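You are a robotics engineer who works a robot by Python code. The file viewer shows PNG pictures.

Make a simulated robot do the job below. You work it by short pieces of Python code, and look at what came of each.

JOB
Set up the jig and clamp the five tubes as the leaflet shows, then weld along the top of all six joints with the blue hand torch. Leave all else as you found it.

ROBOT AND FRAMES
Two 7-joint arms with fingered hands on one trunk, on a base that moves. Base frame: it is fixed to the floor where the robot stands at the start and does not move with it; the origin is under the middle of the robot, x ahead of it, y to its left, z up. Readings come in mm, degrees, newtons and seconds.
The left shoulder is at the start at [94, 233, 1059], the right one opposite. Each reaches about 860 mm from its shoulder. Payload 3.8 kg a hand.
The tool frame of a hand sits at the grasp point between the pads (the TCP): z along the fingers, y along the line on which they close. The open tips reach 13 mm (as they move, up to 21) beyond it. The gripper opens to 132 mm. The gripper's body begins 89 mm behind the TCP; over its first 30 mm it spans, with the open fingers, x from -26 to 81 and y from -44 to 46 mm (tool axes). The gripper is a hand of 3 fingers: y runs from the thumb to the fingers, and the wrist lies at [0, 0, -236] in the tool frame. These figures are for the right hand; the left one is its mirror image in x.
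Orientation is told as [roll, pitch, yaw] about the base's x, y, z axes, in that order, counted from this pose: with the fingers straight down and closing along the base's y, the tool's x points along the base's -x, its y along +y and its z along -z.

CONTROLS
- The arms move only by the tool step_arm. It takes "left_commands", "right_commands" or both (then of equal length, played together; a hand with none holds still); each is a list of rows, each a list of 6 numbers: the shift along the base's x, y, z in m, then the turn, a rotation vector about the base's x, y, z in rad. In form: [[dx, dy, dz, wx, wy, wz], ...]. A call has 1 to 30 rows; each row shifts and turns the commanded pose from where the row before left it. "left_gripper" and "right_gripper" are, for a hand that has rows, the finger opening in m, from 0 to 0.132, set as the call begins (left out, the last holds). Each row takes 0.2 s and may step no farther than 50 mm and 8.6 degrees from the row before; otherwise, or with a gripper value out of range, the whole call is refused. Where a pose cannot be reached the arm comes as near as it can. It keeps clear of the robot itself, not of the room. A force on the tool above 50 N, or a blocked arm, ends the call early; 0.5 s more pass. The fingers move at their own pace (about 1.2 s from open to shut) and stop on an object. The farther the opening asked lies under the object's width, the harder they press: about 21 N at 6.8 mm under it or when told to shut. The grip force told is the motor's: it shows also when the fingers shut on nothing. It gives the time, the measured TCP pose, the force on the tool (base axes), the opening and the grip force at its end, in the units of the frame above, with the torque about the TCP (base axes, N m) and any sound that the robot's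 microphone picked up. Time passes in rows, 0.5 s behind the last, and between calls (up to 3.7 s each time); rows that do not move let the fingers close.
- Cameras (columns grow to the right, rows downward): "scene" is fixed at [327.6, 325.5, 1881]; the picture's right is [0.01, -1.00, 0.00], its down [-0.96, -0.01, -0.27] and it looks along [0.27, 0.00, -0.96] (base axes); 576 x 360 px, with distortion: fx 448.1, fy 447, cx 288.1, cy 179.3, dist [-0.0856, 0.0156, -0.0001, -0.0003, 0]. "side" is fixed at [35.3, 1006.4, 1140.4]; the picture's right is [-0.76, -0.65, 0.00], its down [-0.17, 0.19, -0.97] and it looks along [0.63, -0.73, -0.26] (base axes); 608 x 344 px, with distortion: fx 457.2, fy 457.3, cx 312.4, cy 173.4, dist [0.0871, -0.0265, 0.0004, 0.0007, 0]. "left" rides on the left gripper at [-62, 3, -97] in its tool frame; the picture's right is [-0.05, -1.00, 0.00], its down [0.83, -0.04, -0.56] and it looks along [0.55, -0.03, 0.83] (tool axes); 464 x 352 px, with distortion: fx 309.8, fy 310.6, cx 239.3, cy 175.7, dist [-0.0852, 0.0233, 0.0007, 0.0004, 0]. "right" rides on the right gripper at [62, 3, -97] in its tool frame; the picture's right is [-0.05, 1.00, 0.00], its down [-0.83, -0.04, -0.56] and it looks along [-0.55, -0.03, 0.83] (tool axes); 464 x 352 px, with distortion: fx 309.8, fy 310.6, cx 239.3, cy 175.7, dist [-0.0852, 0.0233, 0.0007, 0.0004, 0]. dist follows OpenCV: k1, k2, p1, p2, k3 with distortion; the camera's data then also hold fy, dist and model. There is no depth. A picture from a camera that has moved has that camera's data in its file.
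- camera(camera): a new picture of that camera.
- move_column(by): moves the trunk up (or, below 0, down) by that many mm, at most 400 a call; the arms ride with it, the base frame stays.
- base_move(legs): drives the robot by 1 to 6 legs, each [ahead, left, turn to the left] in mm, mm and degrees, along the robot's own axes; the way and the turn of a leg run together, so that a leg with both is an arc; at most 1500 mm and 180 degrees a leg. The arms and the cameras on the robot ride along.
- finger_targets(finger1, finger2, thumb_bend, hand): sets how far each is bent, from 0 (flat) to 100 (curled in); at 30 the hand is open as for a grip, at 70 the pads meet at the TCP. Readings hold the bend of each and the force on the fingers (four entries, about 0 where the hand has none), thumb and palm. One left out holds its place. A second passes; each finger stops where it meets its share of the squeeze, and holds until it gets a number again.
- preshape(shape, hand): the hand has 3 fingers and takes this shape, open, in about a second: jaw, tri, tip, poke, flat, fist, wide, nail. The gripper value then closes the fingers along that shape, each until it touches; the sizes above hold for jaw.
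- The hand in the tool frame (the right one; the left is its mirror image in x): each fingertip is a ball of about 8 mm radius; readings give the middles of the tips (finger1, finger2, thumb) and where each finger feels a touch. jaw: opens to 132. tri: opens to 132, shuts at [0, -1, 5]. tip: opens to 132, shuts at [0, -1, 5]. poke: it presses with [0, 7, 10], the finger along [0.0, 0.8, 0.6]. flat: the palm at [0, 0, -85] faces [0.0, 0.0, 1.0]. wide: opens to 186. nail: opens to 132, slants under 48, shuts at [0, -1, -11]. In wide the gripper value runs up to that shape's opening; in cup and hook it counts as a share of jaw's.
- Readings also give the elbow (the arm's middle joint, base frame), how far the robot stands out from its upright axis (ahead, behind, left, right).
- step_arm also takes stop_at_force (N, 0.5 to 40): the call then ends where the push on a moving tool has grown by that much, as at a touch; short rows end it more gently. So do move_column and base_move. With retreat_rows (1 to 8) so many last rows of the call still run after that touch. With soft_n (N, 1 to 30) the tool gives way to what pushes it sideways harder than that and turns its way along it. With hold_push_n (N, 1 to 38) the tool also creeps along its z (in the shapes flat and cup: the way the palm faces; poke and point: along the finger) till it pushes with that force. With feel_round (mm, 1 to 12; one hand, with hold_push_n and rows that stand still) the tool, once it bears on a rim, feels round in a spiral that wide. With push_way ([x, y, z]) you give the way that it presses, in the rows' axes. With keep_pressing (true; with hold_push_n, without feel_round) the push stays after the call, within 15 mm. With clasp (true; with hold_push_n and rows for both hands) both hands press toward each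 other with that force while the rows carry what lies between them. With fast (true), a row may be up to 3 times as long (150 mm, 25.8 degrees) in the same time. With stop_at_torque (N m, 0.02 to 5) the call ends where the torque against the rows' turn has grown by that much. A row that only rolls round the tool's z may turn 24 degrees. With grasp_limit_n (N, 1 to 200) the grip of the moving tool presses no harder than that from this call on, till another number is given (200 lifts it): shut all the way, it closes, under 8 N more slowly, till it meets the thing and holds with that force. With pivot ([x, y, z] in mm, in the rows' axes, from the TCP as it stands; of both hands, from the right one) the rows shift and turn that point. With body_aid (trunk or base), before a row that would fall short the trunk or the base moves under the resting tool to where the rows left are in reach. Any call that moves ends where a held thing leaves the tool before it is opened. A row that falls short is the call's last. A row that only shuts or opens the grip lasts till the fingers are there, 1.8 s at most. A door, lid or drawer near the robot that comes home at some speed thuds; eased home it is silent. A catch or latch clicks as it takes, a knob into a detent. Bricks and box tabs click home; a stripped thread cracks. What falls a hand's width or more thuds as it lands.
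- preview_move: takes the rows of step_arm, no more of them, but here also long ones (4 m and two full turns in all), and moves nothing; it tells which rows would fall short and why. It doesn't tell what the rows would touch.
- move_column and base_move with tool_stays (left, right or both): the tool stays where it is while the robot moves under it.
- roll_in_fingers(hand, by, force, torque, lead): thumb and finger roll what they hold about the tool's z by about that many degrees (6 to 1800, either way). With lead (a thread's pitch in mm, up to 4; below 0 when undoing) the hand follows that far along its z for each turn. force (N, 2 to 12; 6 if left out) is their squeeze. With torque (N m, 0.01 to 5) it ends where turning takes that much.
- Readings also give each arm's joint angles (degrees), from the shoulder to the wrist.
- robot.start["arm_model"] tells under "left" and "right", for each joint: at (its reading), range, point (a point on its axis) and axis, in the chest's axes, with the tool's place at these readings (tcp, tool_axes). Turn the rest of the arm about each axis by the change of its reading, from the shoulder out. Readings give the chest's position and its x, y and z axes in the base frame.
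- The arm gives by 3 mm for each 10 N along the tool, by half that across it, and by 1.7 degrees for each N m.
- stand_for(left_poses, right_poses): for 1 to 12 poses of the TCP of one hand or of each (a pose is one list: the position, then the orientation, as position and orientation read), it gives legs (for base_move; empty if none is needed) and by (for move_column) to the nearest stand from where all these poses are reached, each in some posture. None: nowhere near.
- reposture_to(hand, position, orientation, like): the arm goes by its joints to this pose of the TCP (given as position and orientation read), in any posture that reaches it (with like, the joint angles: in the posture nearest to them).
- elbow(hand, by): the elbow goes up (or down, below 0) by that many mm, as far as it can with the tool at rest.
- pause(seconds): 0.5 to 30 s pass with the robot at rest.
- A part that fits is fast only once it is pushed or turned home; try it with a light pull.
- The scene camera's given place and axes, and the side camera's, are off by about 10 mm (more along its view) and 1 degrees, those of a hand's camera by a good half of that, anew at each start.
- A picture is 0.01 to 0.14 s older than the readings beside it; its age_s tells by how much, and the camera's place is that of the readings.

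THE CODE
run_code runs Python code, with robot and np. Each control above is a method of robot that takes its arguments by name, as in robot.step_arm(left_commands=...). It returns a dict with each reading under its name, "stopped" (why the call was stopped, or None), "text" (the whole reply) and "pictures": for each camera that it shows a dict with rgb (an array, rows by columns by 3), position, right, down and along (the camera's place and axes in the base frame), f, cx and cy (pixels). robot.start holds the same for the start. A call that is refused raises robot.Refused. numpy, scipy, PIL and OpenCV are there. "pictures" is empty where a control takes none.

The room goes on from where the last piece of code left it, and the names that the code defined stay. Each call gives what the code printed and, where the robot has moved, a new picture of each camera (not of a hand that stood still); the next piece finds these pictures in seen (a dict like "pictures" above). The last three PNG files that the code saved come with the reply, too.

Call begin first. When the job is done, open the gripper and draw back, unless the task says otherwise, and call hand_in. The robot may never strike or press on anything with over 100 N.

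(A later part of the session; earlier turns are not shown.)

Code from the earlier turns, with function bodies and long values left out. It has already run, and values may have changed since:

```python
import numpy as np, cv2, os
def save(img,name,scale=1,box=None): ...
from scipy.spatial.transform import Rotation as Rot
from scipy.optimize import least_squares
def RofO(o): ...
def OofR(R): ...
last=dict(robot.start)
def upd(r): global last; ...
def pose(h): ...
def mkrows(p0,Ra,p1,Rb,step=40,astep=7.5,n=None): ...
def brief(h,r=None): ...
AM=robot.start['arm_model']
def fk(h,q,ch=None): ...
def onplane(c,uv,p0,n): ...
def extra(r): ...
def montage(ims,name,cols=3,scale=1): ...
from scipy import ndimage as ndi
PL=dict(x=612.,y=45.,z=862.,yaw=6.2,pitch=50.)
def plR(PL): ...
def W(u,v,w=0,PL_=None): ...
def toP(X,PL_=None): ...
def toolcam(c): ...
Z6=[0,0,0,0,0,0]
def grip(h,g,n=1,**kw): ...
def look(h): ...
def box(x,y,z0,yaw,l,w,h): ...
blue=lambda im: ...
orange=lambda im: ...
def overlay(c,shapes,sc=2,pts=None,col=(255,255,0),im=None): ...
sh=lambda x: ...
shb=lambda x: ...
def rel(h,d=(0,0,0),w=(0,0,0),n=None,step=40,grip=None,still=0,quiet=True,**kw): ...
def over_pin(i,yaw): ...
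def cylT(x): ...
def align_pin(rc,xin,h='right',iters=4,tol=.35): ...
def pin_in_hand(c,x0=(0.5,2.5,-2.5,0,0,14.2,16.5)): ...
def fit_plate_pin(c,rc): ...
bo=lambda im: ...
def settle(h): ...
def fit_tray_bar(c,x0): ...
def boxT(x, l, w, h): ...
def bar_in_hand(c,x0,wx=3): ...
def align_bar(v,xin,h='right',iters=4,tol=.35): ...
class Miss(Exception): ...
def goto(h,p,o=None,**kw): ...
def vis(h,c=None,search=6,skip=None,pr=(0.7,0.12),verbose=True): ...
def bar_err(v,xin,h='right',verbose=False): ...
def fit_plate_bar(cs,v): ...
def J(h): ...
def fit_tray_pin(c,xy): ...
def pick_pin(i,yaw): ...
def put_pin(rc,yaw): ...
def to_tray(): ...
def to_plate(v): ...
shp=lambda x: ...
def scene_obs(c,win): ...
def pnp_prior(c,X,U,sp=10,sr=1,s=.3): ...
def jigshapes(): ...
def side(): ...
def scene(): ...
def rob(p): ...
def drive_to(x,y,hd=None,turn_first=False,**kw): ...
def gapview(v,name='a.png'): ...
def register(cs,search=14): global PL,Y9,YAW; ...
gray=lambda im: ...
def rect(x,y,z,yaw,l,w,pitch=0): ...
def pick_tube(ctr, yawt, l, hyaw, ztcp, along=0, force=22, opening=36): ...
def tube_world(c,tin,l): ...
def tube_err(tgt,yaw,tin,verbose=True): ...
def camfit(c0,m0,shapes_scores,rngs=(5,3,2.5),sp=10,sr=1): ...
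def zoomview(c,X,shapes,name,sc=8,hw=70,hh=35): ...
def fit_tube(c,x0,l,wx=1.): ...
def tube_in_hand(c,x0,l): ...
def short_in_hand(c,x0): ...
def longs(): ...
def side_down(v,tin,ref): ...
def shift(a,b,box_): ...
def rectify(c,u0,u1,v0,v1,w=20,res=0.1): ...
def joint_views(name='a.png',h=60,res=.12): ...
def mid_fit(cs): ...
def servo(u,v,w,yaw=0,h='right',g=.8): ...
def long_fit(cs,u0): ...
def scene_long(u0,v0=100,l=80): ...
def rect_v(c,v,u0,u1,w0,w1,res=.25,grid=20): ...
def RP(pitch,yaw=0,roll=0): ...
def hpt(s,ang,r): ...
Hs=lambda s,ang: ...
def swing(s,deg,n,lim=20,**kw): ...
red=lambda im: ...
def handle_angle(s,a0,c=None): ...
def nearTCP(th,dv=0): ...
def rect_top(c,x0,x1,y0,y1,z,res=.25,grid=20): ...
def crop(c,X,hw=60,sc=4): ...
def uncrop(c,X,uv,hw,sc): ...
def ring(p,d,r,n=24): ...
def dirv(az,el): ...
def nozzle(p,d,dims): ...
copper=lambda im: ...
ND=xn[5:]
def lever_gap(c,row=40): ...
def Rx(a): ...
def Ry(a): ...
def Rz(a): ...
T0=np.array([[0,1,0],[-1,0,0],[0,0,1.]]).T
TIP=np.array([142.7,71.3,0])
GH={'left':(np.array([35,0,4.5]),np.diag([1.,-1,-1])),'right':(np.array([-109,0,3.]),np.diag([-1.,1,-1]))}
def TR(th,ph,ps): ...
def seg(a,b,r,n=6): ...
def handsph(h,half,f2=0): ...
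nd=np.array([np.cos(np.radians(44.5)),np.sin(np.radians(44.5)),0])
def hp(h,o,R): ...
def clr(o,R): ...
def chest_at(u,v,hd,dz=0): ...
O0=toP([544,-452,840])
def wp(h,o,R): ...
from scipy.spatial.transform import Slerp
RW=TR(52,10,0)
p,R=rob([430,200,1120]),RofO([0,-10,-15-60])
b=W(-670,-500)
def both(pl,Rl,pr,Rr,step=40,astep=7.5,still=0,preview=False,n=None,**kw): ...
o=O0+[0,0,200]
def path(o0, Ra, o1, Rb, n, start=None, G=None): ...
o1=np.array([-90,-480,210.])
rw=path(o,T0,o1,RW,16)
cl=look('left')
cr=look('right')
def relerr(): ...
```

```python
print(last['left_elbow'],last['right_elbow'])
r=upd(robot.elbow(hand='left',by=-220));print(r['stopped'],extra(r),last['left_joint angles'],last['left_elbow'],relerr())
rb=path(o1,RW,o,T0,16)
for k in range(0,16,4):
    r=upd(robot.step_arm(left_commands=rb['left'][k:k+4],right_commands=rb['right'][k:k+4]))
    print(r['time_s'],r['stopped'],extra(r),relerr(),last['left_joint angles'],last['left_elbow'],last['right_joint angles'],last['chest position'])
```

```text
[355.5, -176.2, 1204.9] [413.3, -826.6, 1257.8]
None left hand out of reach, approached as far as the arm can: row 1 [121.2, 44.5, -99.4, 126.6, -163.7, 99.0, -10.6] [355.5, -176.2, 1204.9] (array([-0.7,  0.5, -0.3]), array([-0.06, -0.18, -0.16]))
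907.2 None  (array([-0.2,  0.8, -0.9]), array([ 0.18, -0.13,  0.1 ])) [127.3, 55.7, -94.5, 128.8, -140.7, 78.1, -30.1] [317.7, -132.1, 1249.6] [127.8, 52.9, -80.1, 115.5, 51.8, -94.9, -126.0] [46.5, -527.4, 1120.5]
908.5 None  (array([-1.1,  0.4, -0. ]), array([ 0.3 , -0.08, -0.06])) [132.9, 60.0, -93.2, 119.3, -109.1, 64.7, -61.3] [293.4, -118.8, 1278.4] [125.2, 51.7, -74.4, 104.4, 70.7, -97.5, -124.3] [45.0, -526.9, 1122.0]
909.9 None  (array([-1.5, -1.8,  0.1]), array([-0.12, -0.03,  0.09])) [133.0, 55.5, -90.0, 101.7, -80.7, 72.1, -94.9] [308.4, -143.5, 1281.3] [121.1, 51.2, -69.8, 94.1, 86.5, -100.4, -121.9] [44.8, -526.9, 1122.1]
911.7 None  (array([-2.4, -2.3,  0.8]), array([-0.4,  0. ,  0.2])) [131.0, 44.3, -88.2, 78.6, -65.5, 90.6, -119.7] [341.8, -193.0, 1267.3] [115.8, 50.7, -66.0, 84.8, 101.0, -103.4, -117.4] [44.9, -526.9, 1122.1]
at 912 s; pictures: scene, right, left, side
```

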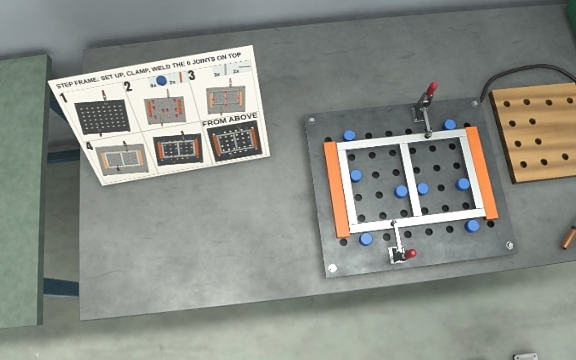

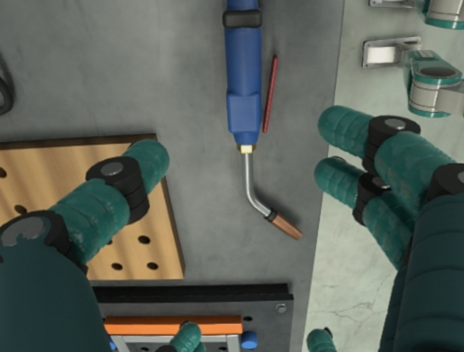

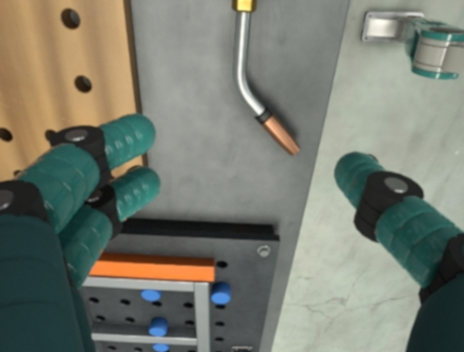

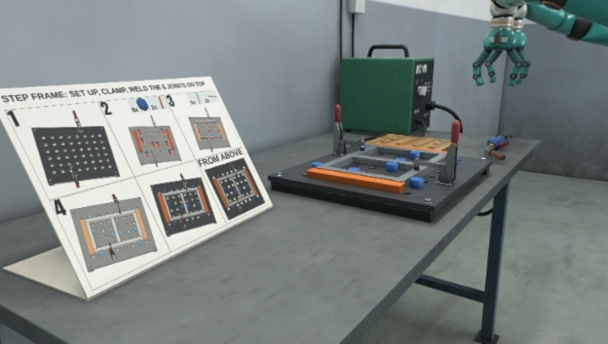

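```python
def ik_el(h,p,R,ez,q0,ch,free=True):
    def f(q):
        a,b,pts=fk(h,q,ch)
        return np.r_[a-p,Rot.from_matrix(b@R.T).as_rotvec()*300,(pts[3][2]-ez)*.1]
    s=least_squares(f,np.array(q0,float),max_nfev=80)
    rg=np.array(AM[h]['range']);return s.x,np.linalg.norm(s.fun[:6]),np.min(np.minimum(s.x-rg[:,0],rg[:,1]-s.x)),fk(h,s.x,ch)[2][3]
def flipw(q):
    q=np.array(q);q[4]=(q[4]+360)%360-180;q[5]=-q[5];q[6]=(q[6]+360)%360-180;return q
for name,ub,dv,oo,R in[('pick',-670,-500,O0,T0),('weld near',-700,-60,np.array([-88.6,0,22])-RW@TIP,RW),('weld near, robot left',-700,60,np.array([-88.6,0,22])-RW@TIP,RW),('weld near, robot right',-700,-200,np.array([-88.6,0,22])-RW@TIP,RW)]:
    print(name);ch=chest_at(ub,dv,0);q=[121,44,-99,126,-163,99,-10] if name!='pick' else [121,43,-73,78,-75,98,-116]
    for ez in(1290,1230,1170,1100,1030,960,900):
        q,e,mg,el=ik_el('left',*wp('left',oo,R),ez,q,ch);print('  ',round(e,1),round(mg),np.round(q),np.round(flipw(q)[4:]),np.round(el))
```

```text
pick
   0.0 -3 [ 144.   20. -150.   84.  -18.   40. -146.] [162. -40.  34.] [ 345. -329. 1290.]
   0.0 30 [ 128.   37. -117.   85.  -63.   57. -120.] [117. -57.  60.] [ 364. -226. 1230.]
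   0.0 43 [ 114.   41.  -96.   85.  -80.   72. -114.] [100. -72.  66.] [ 367. -190. 1170.]
   0.0 28 [ 100.   40.  -73.   85.  -95.   87. -113.] [ 85. -87.  67.] [ 363. -176. 1100.]
   0.0 13 [  87.   33.  -52.   84. -110.  102. -117.] [  70. -102.   63.] [ 353. -189. 1030.]
   0.0 -3 [  76.   20.  -30.   84. -133.  118. -127.] [  47. -118.   53.] [ 334. -237.  960.]
   0.2 -16 [  70.   -5.    1.   84. -180.  129. -158.] [   0. -129.   22.] [ 299. -352.  916.]
weld near
   0.0 7 [ 141.   32. -132.  115. -157.   80.   18.] [  23.  -80. -162.] [ 262.  165. 1290.]
   0.0 -1 [ 127.   42. -115.  115. -165.   86.    0.] [  15.  -86. -180.] [ 274.  232. 1230.]
   0.0 -7 [ 113.   45.  -99.  115. -171.   89.  -14.] [  9. -89. 166.] [ 274.  268. 1170.]
   0.0 -15 [  98.   46.  -82.  115. -179.   90.  -29.] [  1. -90. 151.] [ 265.  288. 1100.]
   0.0 -22 [  85.   42.  -65.  115. -186.   90.  -43.] [ -6. -90. 137.] [ 250.  289. 1030.]
   0.0 -30 [  72.   34.  -50.  115. -194.   87.  -59.] [-14. -87. 121.] [226. 269. 960.]
   0.0 -37 [  62.   23.  -37.  114. -201.   82.  -74.] [-21. -82. 106.] [196. 227. 900.]
weld near, robot left
   0.0 13 [ 149.    8. -134.   97. -137.   71.   21.] [  43.  -71. -159.] [ 226.  148. 1290.]
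   0.0 12 [ 131.   21. -114.   98. -152.   85.    1.] [  28.  -85. -179.] [ 271.  231. 1230.]
   0.0 1 [ 119.   25.  -99.   98. -163.   91.  -13.] [ 17. -91. 167.] [ 284.  270. 1170.]
   0.0 -11 [ 105.   25.  -83.   98. -175.   94.  -28.] [  5. -94. 152.] [ 283.  291. 1100.]
   0.0 -23 [  92.   22.  -69.   98. -187.   94.  -43.] [ -7. -94. 137.] [ 269.  293. 1030.]
   0.0 -37 [  80.   14.  -54.   97. -201.   89.  -59.] [-21. -89. 121.] [239. 273. 960.]
   0.0 -50 [  67.    2.  -38.   97. -214.   81.  -76.] [-34. -81. 104.] [191. 224. 900.]
weld near, robot right
   0.0 -13 [ 139.   55. -142.  125. -177.   75.   16.] [   3.  -75. -164.] [ 237.  154. 1290.]
   0.0 -16 [ 124.   66. -121.  125. -180.   76.   -2.] [  0. -76. 178.] [ 221.  215. 1230.]
   0.0 -17 [ 106.   71.  -98.  126. -181.   76.  -16.] [ -1. -76. 164.] [ 206.  247. 1170.]
   0.0 -18 [  85.   69.  -72.  126. -182.   75.  -31.] [ -2. -75. 149.] [ 189.  263. 1100.]
   0.0 -20 [  68.   63.  -51.  125. -184.   74.  -46.] [ -4. -74. 134.] [ 173.  259. 1030.]
   0.0 -22 [  56.   52.  -34.  125. -186.   73.  -62.] [ -6. -73. 118.] [158. 234. 960.]
   0.0 -23 [  49.   40.  -22.  124. -187.   71.  -78.] [ -7. -71. 102.] [144. 189. 900.]
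at 912 s; pictures: none, as the robot has not moved
```

```python
print(last['robot x, y, heading'])
# free-air pose, hand roughly in line with forearm
pA=rob([560,230,1180]);
q=np.array([105,50,-80,95,-90,8,-100.])
pf,Rf,pts=fk('left',q);print(pf,OofR(Rf),pts[3],pts[-1])
for q in ([105,60,-80,95,-90,8,-100.],[100,70,-80,100,-90,8,-100.],[95,70,-75,95,-90,8,-100.]):
    pf,Rf,pts=fk('left',np.array(q));print(pf,toP(pf),OofR(Rf),pts[3],pts[-1])
```

```text
[17.4, -531.5, 7.8]
[ 629.08 -565.43 1043.41] [ 37.86 -70.34 -99.14] [ 340.23 -128.08 1143.35] [ 540.63 -414.65 1091.6 ]
[ 670.69 -465.04 1066.29] [ -13.16 -513.79  208.52] [ 45.03 -68.7  -96.32] [ 308.95  -84.17 1160.01] [ 556.32 -332.26 1112.86]
[ 660.48 -380.   1034.28] [ -12.76 -428.13  176.52] [ 37.24 -67.28 -83.16] [ 266.96  -40.89 1156.13] [ 535.67 -260.86 1090.06]
[ 689.19 -337.43 1031.74] [  21.   -389.45  173.98] [ 36.07 -69.78 -76.13] [ 262.37  -35.79 1139.2 ] [ 552.58 -229.5  1082.42]
at 912 s; pictures: none, as the robot has not moved
```

```python
qa=np.array([115,85,-88,100,-85,10,-105.])
pf,Rf,pts=fk('left',qa);print(pf,OofR(Rf),pts[3],pts[-1])
assert pf[2]>1110
goto('left',pose('left')[0]+[-20,110,80])
r=upd(robot.reposture_to(hand='left',position=[float(v) for v in pf],orientation=[float(v) for v in OofR(Rf)],like=[float(v) for v in qa]));print(r['stopped'],extra(r),last['left_joint angles'])
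qb=flipw(last['left_joint angles'])
r=upd(robot.reposture_to(hand='left',position=[float(v) for v in pf],orientation=[float(v) for v in OofR(Rf)],like=[float(v) for v in qb]));print(r['stopped'],extra(r),last['left_joint angles'])
```

```text
[ 671.39 -251.36 1151.62] [ 60.31 -60.95 -92.6 ] [ 201.12  -11.21 1221.73] [ 517.58 -165.78 1195.25]
left p [518.6, -307.6, 1124.6] o [-0.2, -0.2, -82.9] F [-0.2, 0.2, -0.4] M [0.02, 0.0, -0.01] gap 69.2 gf 0.0 stop None t 913.0
None  [110.6, 85.1, -81.5, 100.3, -88.0, 12.7, -103.3]
None  [107.4, 85.1, -76.2, 100.5, 90.3, -14.7, 77.5]
at 921 s; pictures: scene, left, side
```

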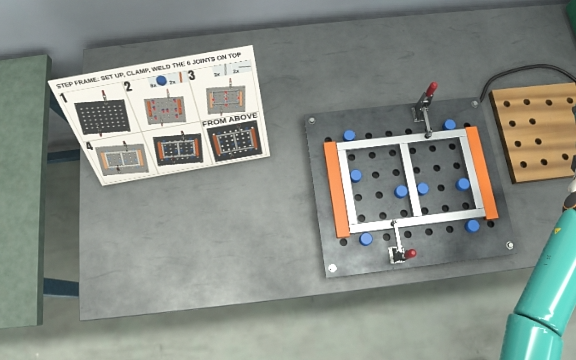

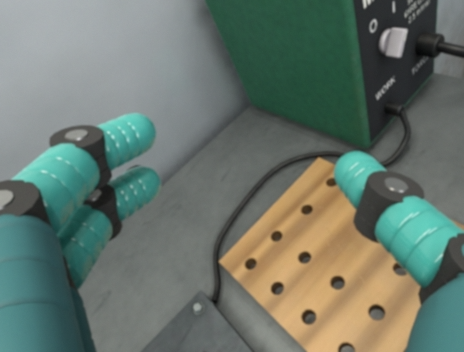

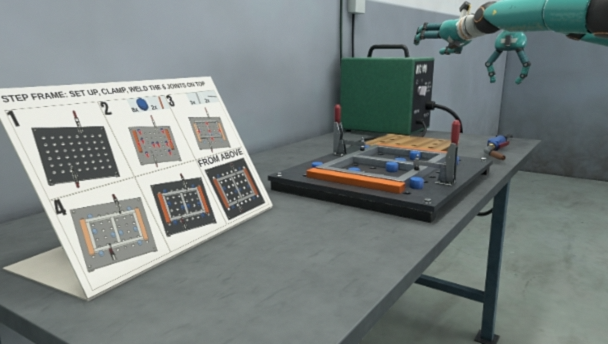

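```python
pl,Rl=wp('left',o,T0)
goto('left',pl+[-10,90,30],Rl);print(last['left_joint angles'],last['left_elbow'])
both(*wp('left',o,T0),*wp('right',o,T0),still=1)
print(last['left_joint angles'],last['left_elbow'],relerr())
for k in range(0,16,4):
    r=upd(robot.step_arm(left_commands=rw['left'][k:k+4],right_commands=rw['right'][k:k+4]))
    print(r['time_s'],r['stopped'],extra(r),relerr(),last['left_joint angles'],last['left_elbow'],last['right_joint angles'],last['chest position'])
```

```text
left p [530.4, -326.4, 1074.8] o [-0.2, 0.1, -82.9] F [-0.2, 0.3, -0.5] M [-0.02, 0.03, -0.01] gap 69.3 gf 0.0 stop None t 923.5
[131.5, 57.2, -85.6, 82.9, 113.9, -96.4, 53.8] [305.7, -132.5, 1265.2]
err [1.2 2.3] None 
[129.3, 44.2, -85.2, 78.7, 112.4, -92.2, 61.3] [345.7, -192.2, 1255.0] (array([2.4, 0.8, 1.8]), array([-0.2, -0. , -0.1]))
926.7 None  (array([ 2.2, -1. ,  1.1]), array([ 0.42, -0.26, -0.18])) [131.4, 55.7, -86.9, 101.9, 97.8, -74.0, 85.5] [311.0, -140.2, 1267.1] [122.2, 50.7, -70.2, 93.5, 87.0, -100.6, -121.6] [46.7, -527.0, 1117.2]
928.7 None  (array([ 3.1,  0.3, -0.1]), array([-0.02, -0.06, -0.26])) [130.4, 59.7, -89.9, 119.3, 70.1, -67.0, 118.3] [298.8, -118.3, 1270.1] [125.0, 51.3, -74.1, 104.6, 70.2, -97.7, -123.9] [46.2, -526.1, 1119.6]
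930.1 None  (array([ 1. , -3.3, -0.8]), array([-0.06, -0.18, -0.11])) [125.7, 55.2, -92.9, 128.7, 38.7, -79.4, 149.1] [322.5, -130.5, 1241.4] [127.2, 52.3, -79.6, 115.5, 51.2, -95.5, -125.5] [46.8, -527.6, 1119.5]
931.5 None  (array([ 0.9, -3.7, -0.4]), array([0.06, 0.18, 0.16])) [111.0, 44.7, -88.8, 126.3, 10.7, -101.5, 159.3] [356.2, -165.1, 1162.3] [128.3, 53.6, -88.4, 124.3, 28.4, -92.8, -127.3] [46.8, -527.6, 1119.9]
at 932 s; pictures: scene, right, left, side
```

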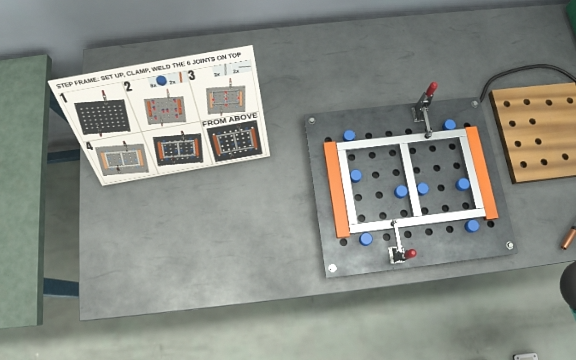

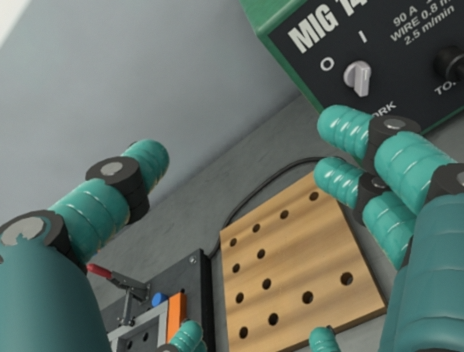

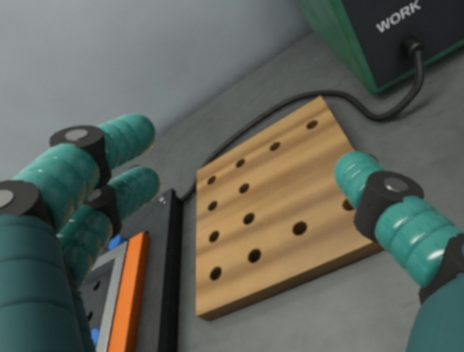

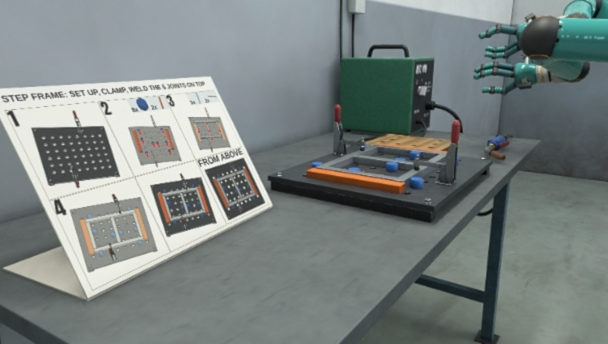

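```python
r=upd(robot.step_arm(left_commands=rb['left'],right_commands=rb['right']));print(r['stopped'],extra(r),relerr())
o=O0+[0,0,130]
both(*wp('left',o,T0),*wp('right',o,T0),still=1,left_gripper=.05,right_gripper=.095)
A1=[look('left'),look('right')]
o=O0+[0,0,65]
both(*wp('left',o,T0),*wp('right',o,T0),still=1)
A2=[look('left'),look('right')]
def tshapes(o,R):
    # torch parts in world from plate-frame pose
    Rw=plR(PL)@R;ow=W(*o);a=Rw[:,0];n=Rw@nd;f=lambda p:ow+Rw@np.array(p,float)
    return [nozzle(f(TIP)-8*n,n,ND),np.vstack([ring(f([2,0,0]),a,6.5),ring(f([52,0,0]),a,6.5)]),np.vstack([ring(f([-75,0,0]),a,17.5),ring(f([-132,0,0]),a,17.5)])]
montage([overlay(c,tshapes(O0,T0),2) for c in A1+A2],'a.png',2,.75)
print(last['left_joint angles'],last['right_joint angles'])
```

```text
None  (array([ 3.5, -1. ,  0.9]), array([-0.1, -0.4, -0.1]))
err [2.9 0.8] None 
err [2.1 0.9] None 
[114.2, 42.5, -83.1, 85.5, 98.9, -83.7, 66.5] [105.2, 50.4, -72.3, 91.2, 93.2, -90.4, -115.4]
at 937 s; pictures: scene, right, left, side, a.png
```

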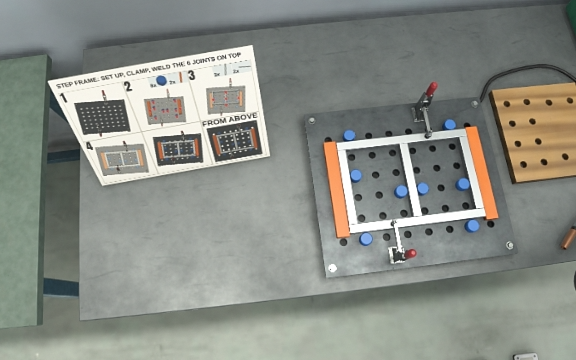

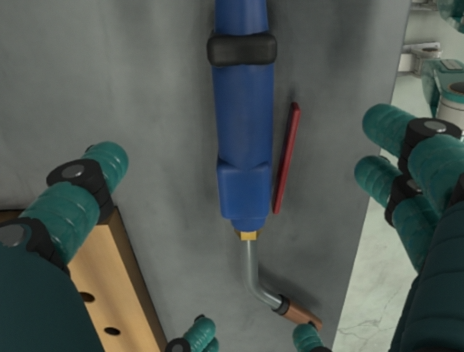

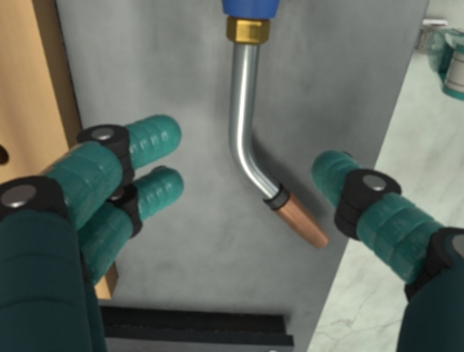

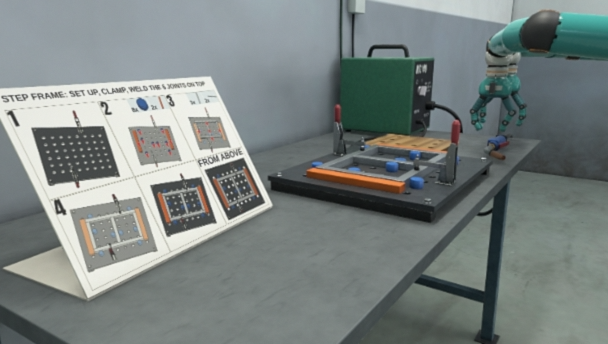

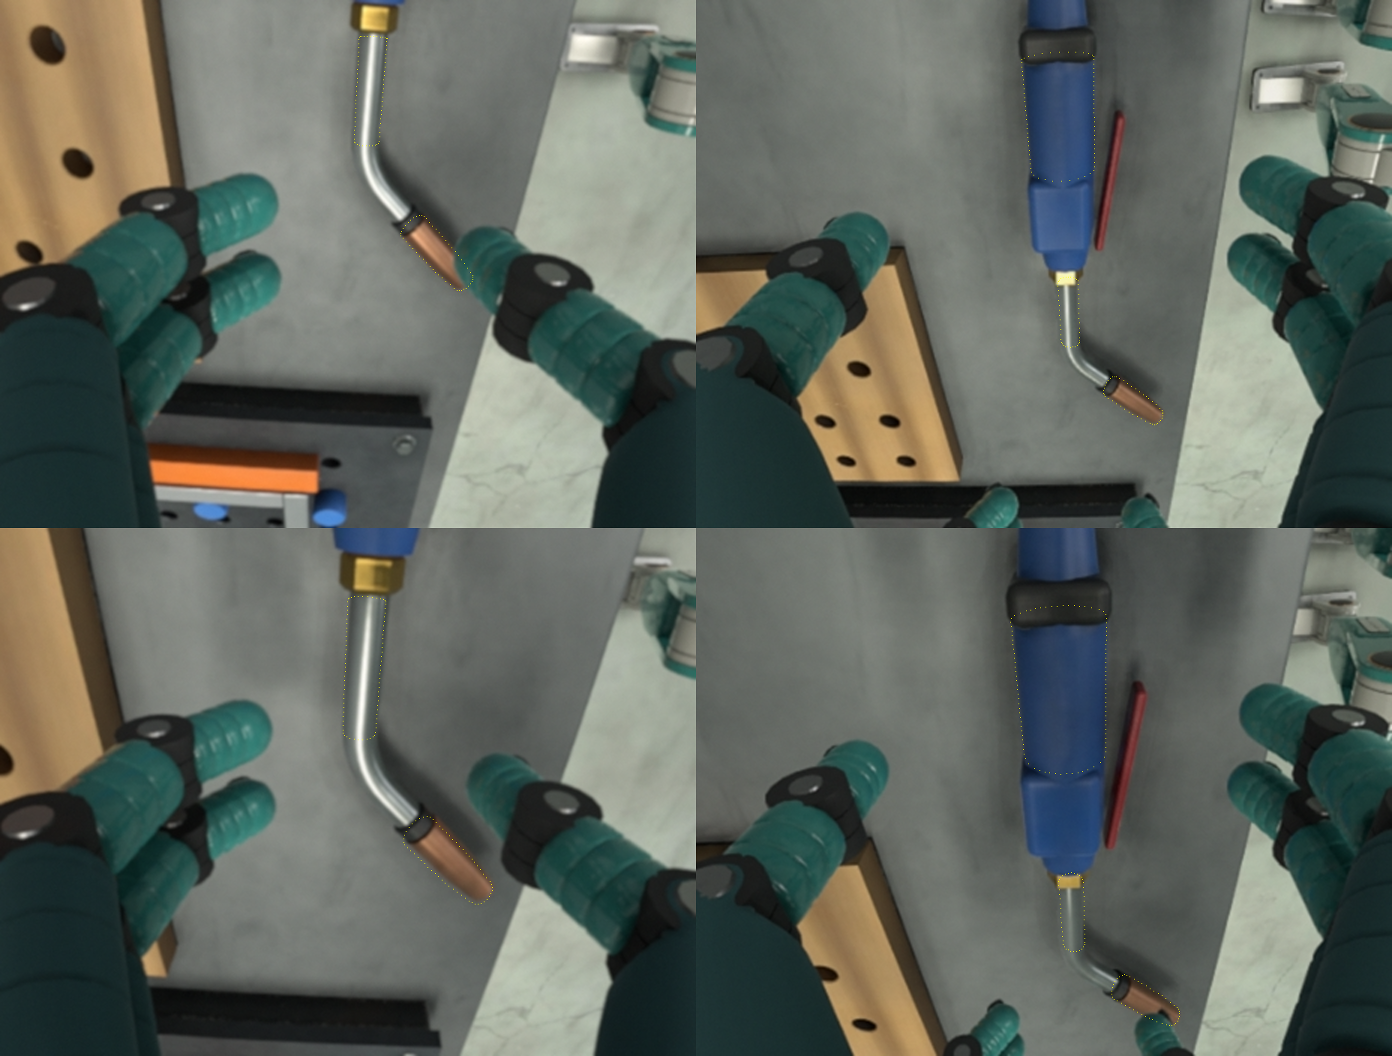

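```python
o=O0+[0,0,3]
both(*wp('left',o,T0),*wp('right',o,T0),step=15,still=1)
zt={}
for h in('left','right'):
    p0=pose(h)[0]
    r=rel(h,(0,0,-22),n=22,stop_at_force=2.5);brief(h,r)
    zt[h]=pose(h)[0][2];print(last[h+'_fingertips'],r.get(h+'_touch'))
    rel(h,(0,0,10),still=1)
print(zt)
```

```text
err [1.7 1.3] None 
left p [542.1, -416.5, 835.5] o [0.0, -0.1, -82.8] F [-0.1, 0.6, 1.1] M [0.01, 0.01, -0.04] gap 49.5 gf 0.2 stop stopped in row 16 (left hand): the force on the tool changed by as much as was asked; the commanded pose now lies on the row's line, as far along as the tool got t 942.3
[[-11.4, 33.1, 5.2], [11.7, 32.9, 4.9], [0.3, -33.8, 4.4]] None
right p [558.6, -560.5, 833.9] o [0.0, 0.1, 97.0] F [0.3, 0.7, -0.8] M [-0.02, 0.0, 0.0] gap 94.6 gf 0.1 stop stopped in row 14 (right hand): the force on the tool changed by as much as was asked; the commanded pose now lies on the row's line, as far along as the tool got t 946.0
[[12.3, 54.9, 5.0], [-11.9, 55.6, 5.7], [0.6, -56.5, 3.7]] None
{'left': np.float64(835.5), 'right': np.float64(833.9)}
at 947 s; pictures: scene, right, left, side
```

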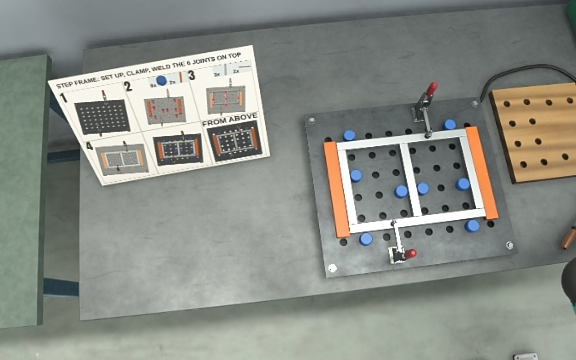

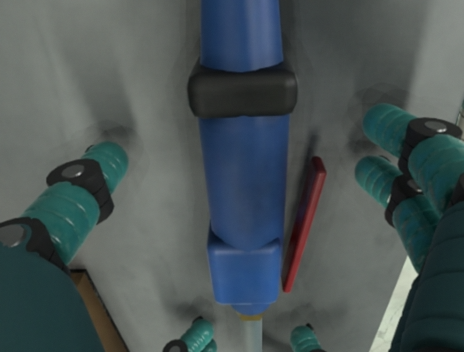

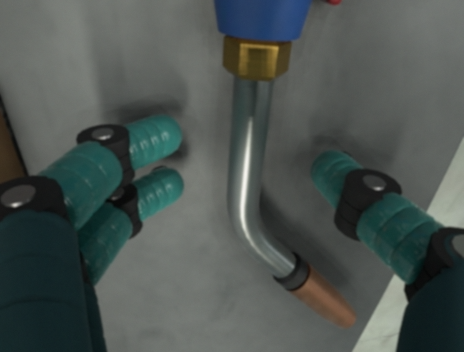

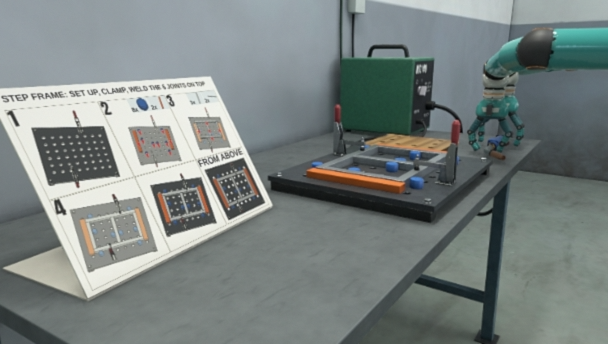

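```python
cl=look('left');cr=look('right');tl=toolcam(cl);tr=toolcam(cr)
print(cl['ftcp'][0],cl['tcp'][0],cr['ftcp'][0],cr['tcp'][0])
zr=cr['ftcp'][0][2]-840; zl=cl['ftcp'][0][2]-840
sh=lambda x:[np.vstack([ring(np.array([-30,x[0]-30*x[1]/100,zr]),np.array([1.,0,0]),x[2]),ring(np.array([22,x[0]+22*x[1]/100,zr]),np.array([1.,0,0]),x[2])])]
def edges(c,row,c0,c1,fn):
    p=fn(c['rgb'][row-2:row+3].astype(float)).mean(0);g=np.abs(ndi.gaussian_filter1d(p,1,order=1));j=c0+g[c0:c1].argmax();a,b,d=g[j-1:j+2];return j+.5*(a-d)/(a-2*b+d)
for row in(130,160,190,220):
    e=[edges(cr,row,190,225,blue),edges(cr,row,270,291,blue)]
    X=[onplane(tr,np.array([k,row]),np.array([0,0,zr]),np.array([0,0,1.])) for k in e];print('R',row,np.round(e,1),np.mean(X,0),round(X[1][1]-X[0][1],1))
for uv in[(317,158),(324,172),(288,291)]: print('lever',onplane(tr,np.array(uv),np.array([0,0,zr]),np.array([0,0,1.])),onplane(tr,np.array(uv),np.array([0,0,zr-7]),np.array([0,0,1.])),onplane(tr,np.array(uv),np.array([0,0,zr+7]),np.array([0,0,1.])))
shl=[np.vstack([ring(np.array([-30,0,zl]),np.array([1.,0,0]),6.5),ring(np.array([18,0,zl]),np.array([1.,0,0]),6.5)])]
lev=np.array([[109-0+(-109+106)-109,y,zr+z] for y in(30,33.9) for z in(-7.2,7.2)]+[[24-109,y,zr+z] for y in(18,21.7) for z in(-7.2,7.2)])
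montage([overlay(tl,shl,3)[150:900,400:1100],overlay(tr,sh([0,0,17.5])+[lev],3)[200:950,450:1150]],'a.png',2)
```

```text
[ 540.44 -416.18  844.8 ] [ 540.6 -416.5  845. ] [ 558.69 -560.35  844.38] [ 558.6 -559.9  844.3]
R 130 [199.2 288.3] [10.71  0.95  4.38] 34.9
R 160 [202.9 286.4] [-2.99  0.76  4.38] 34.7
R 190 [206.7 284.9] [-18.48   0.62   4.38] 34.7
R 220 [209.8 283.3] [-36.22   0.31   4.38] 35.0
lever [-3.39 30.79  4.38] [ 0.86 28.99 -2.62] [-7.63 32.58 11.38]
lever [-10.49  34.42   4.38] [-5.79 32.39 -2.62] [-15.18  36.44  11.38]
lever [-92.55  22.38   4.38] [-82.64  21.12  -2.62] [-102.45   23.64   11.38]
at 947 s; pictures: a.png
```

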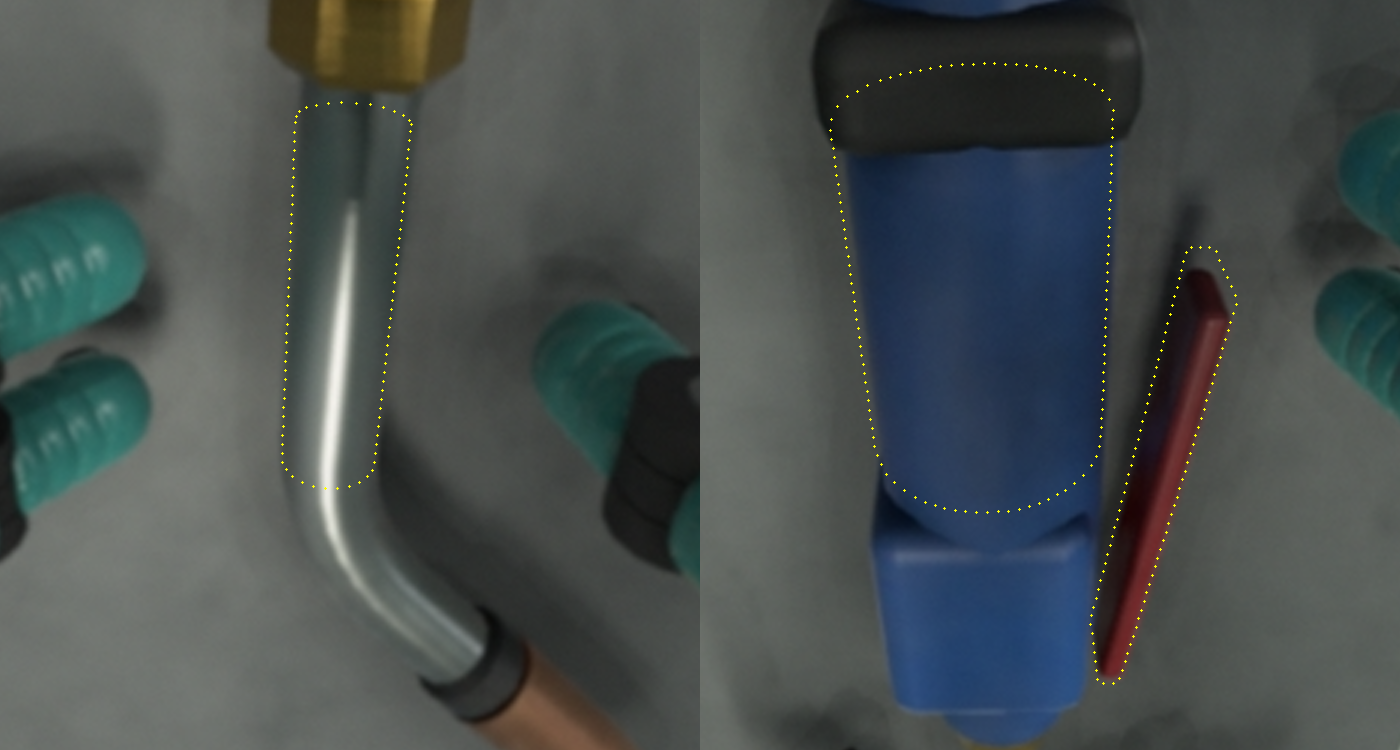

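```python
aw=plR(PL)@T0[:,0];bw=plR(PL)@T0[:,1]
rel('right',3*aw+1.0*bw+[0,0,-.7],still=1)
rel('left',0.3*bw+[0,0,-.3],still=1)
def FT(**k):
    r=upd(robot.finger_targets(hand='right',**k));st();
    if extra(r): print('  ',extra(r))
    return r
def st():
    print('t',last['time_s'],'bend',last['right_bend'],'ff',last['right_finger forces'],'tips',last['right_fingertips'],'\n   FR',last['right_force'],last['right_moment'],'FL',last['left_force'],last['left_moment'],'gapL',last['left_finger_gap'],last['left_finger_force'],last['left_finger forces'])
FT(finger1=55,finger2=46,thumb_bend=55)
r=grip('left',18,n=3);st()
save(np.hstack([look('left')['rgb'],look('right')['rgb']]),'a.png',1.5)
```

```text
t 948.6 bend [55.0, 46.0, 55.0] ff [0.0, 0.0, 0.0, 0.0, 0.1, 0.1] tips [[11.6, 32.7, 4.4], [-11.8, 47.7, 5.5], [-0.3, -33.4, 4.3]] 
   FR [0.5, -0.5, -0.1] [0.01, 0.01, -0.01] FL [0.1, -0.6, 0.5] [0.04, -0.02, 0.0] gapL 49.6 0.0 [0.1, 0.0, 0.1, 0.1, 0.0, 0.0]
t 950.5 bend [55.0, 46.0, 55.0] ff [0.0, 0.0, 0.1, 0.0, 0.1, 0.0] tips [[11.6, 32.7, 4.4], [-11.8, 47.7, 5.5], [-0.3, -33.4, 4.3]] 
   FR [0.2, -1.3, -0.2] [-0.02, 0.01, -0.01] FL [0.2, 0.0, -0.7] [0.02, -0.01, 0.02] gapL 17.6 0.0 [0.0, 0.0, 0.0, 0.0, 0.0, 0.1]
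at 951 s; pictures: scene, right, left, side, a.png
```

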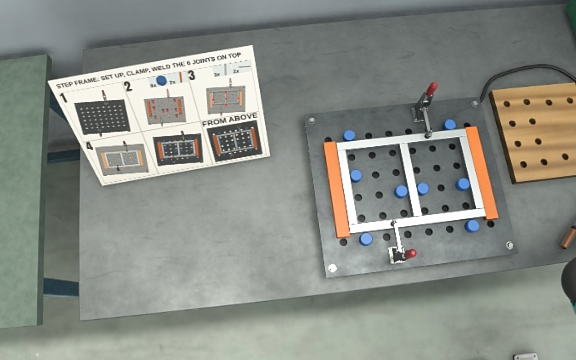

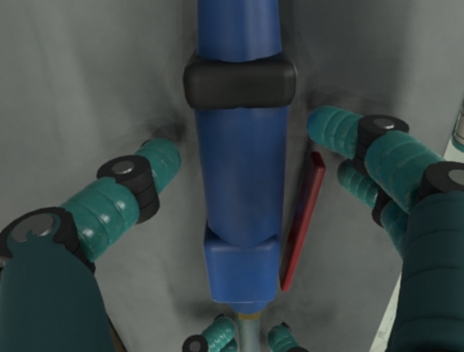

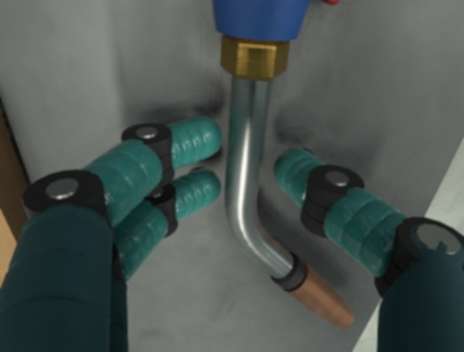

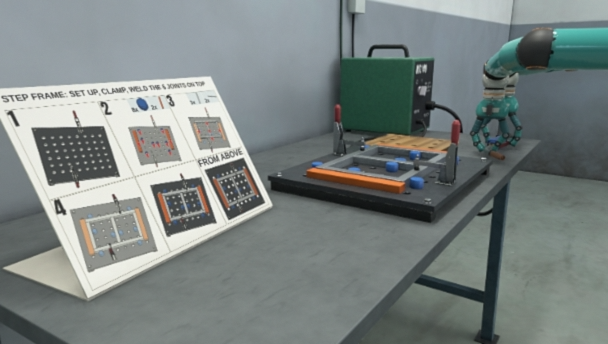

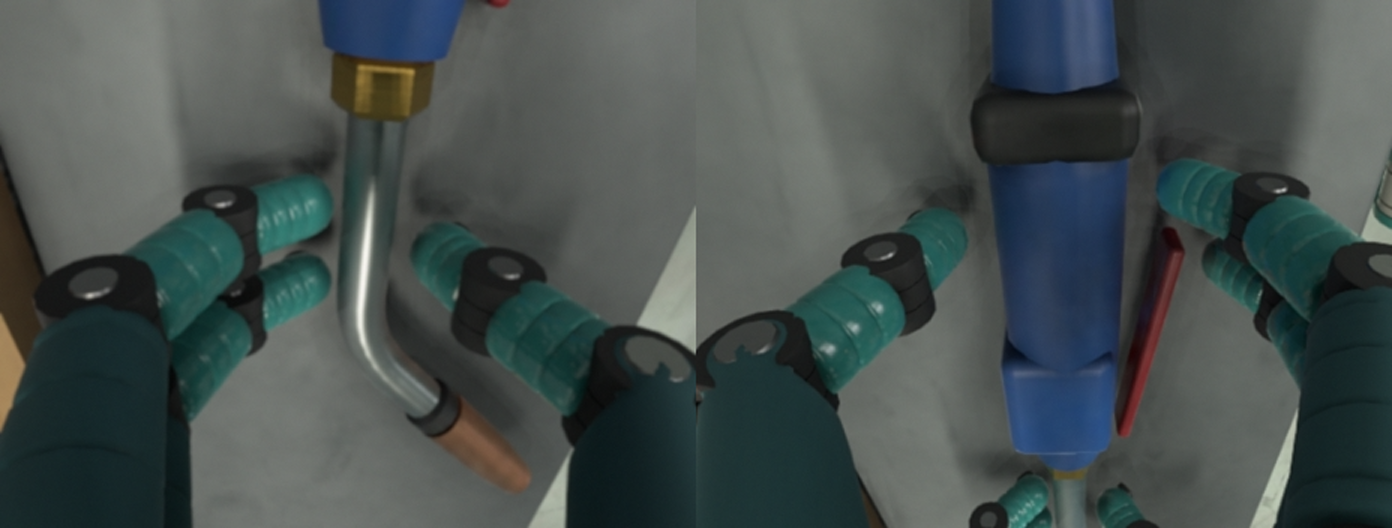

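```python
rel('left',-1.2*bw,still=1)
r=grip('left',0,n=4,grasp_limit_n=200);st()
FT(finger1=59,thumb_bend=59)
FT(finger1=62.5,thumb_bend=62)
G0={h:look(h) for h in('left','right')}
PICK={h:G0[h]['ftcp'] for h in G0};PICKBASE=list(last['robot x, y, heading']);print(PICK['left'][0],PICK['right'][0],last.get('right_touch'))
save(np.hstack([G0['left']['rgb'],G0['right']['rgb']]),'a.png',1.5)
```

```text
t 952.7 bend [55.0, 46.0, 55.0] ff [0.1, 0.0, 0.0, 0.0, 0.0, 0.1] tips [[11.6, 32.7, 4.4], [-11.8, 47.7, 5.5], [-0.3, -33.4, 4.3]] 
   FR [0.1, 0.7, 0.6] [-0.01, 0.01, 0.03] FL [-1.4, -0.7, 0.1] [-0.01, 0.01, -0.02] gapL 11.2 21.1 [8.7, 8.5, 0.0, 0.0, 18.1, 0.1]
t 953.6 bend [59.0, 46.0, 59.0] ff [0.1, 0.0, 0.0, 0.0, 0.1, 0.1] tips [[12.5, 25.7, 5.3], [-11.8, 47.7, 5.5], [0.6, -27.1, 4.2]] 
   FR [0.1, 0.3, -0.5] [-0.01, 0.0, 0.05] FL [-1.8, -0.9, 0.0] [0.0, 0.0, 0.03] gapL 11.2 21.0 [8.8, 8.5, 0.0, 0.0, 17.9, 0.0]
t 954.7 bend [60.0, 46.0, 62.0] ff [8.6, 0.0, 0.0, 0.0, 10.4, 0.0] tips [[12.2, 22.7, 5.7], [-11.8, 47.7, 5.5], [0.4, -23.0, 3.9]] 
   FR [2.5, -0.1, -0.3] [-0.01, -0.04, -0.06] FL [-0.8, 0.5, -0.7] [-0.02, -0.02, 0.01] gapL 11.2 21.6 [8.9, 8.5, 0.0, 0.0, 18.2, 0.0]
[ 540.08 -417.39  844.19] [ 557.7  -557.11  843.67] [[12.5, 17.8, 4.7], None, [-0.6, -16.9, 5.0]]
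at 955 s; pictures: scene, right, left, side, a.png
```

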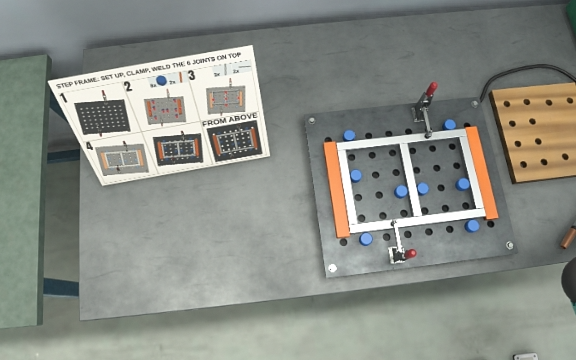

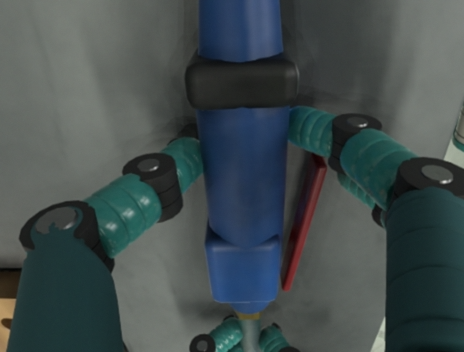

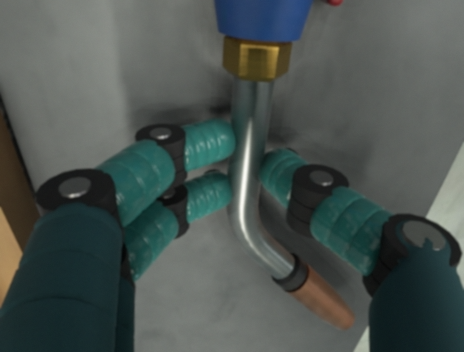

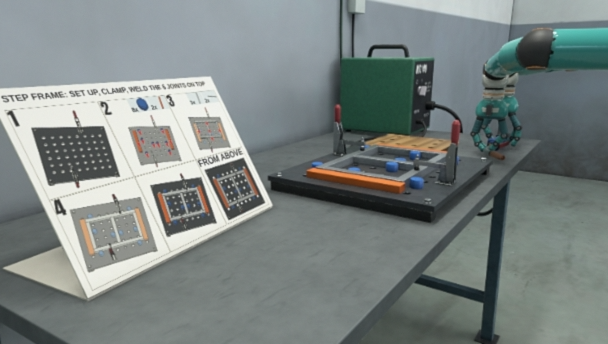

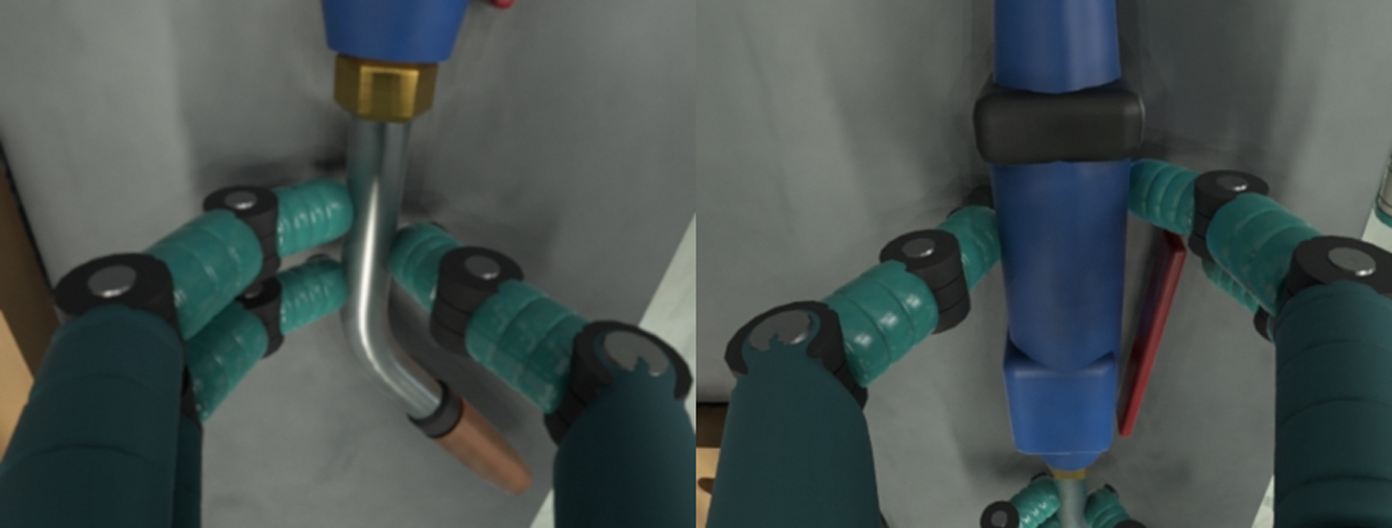

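```python
def mv2(d=(0,0,0),n=None,still=0,dR=(0,0,0),step=20,**kw):
    d=np.array(d,float);n=n or max(1,int(np.ceil(np.linalg.norm(d)/step)))
    L=[list(np.r_[d/1000/n,0,0,0])]*n+[Z6]*still;R_=[list(np.r_[(d+dR)/1000/n,0,0,0])]*n+[Z6]*still
    r=upd(robot.step_arm(left_commands=L,right_commands=R_,**kw))
    if r['stopped'] or extra(r): print('!!',r['stopped'],extra(r))
    return r
def mf(): return np.array(last['left_mean force']),np.array(last['right_mean force'])
r=mv2((0,0,15),n=5,still=3);st();print(mf(),last.get('right_touch'),last.get('left_touch'))
cl=look('left');cr=look('right')
save(np.hstack([cl['rgb'],cr['rgb']]),'a.png',1.5)
```

```text
t 956.4 bend [60.0, 46.0, 61.0] ff [8.7, 0.0, 0.1, 0.0, 9.4, 0.1] tips [[11.9, 24.1, 6.1], [-11.8, 47.7, 5.5], [0.4, -23.0, 3.9]] 
   FR [1.1, 1.5, -5.4] [0.06, 0.0, -0.14] FL [-1.1, -2.5, -1.3] [-0.02, -0.02, -0.07] gapL 11.2 20.6 [8.6, 8.6, 0.1, 0.1, 18.0, 0.0]
(array([-1.25, -1.65, -1.89]), array([ 1.41,  1.69, -4.73])) [[11.7, 18.1, 6.5], None, [0.1, -17.5, 4.9]] [[-10.6, 6.8, 5.0], [12.9, 6.4, 5.0], [0.7, -6.5, 4.6]]
at 956 s; pictures: scene, right, left, side, a.png
```

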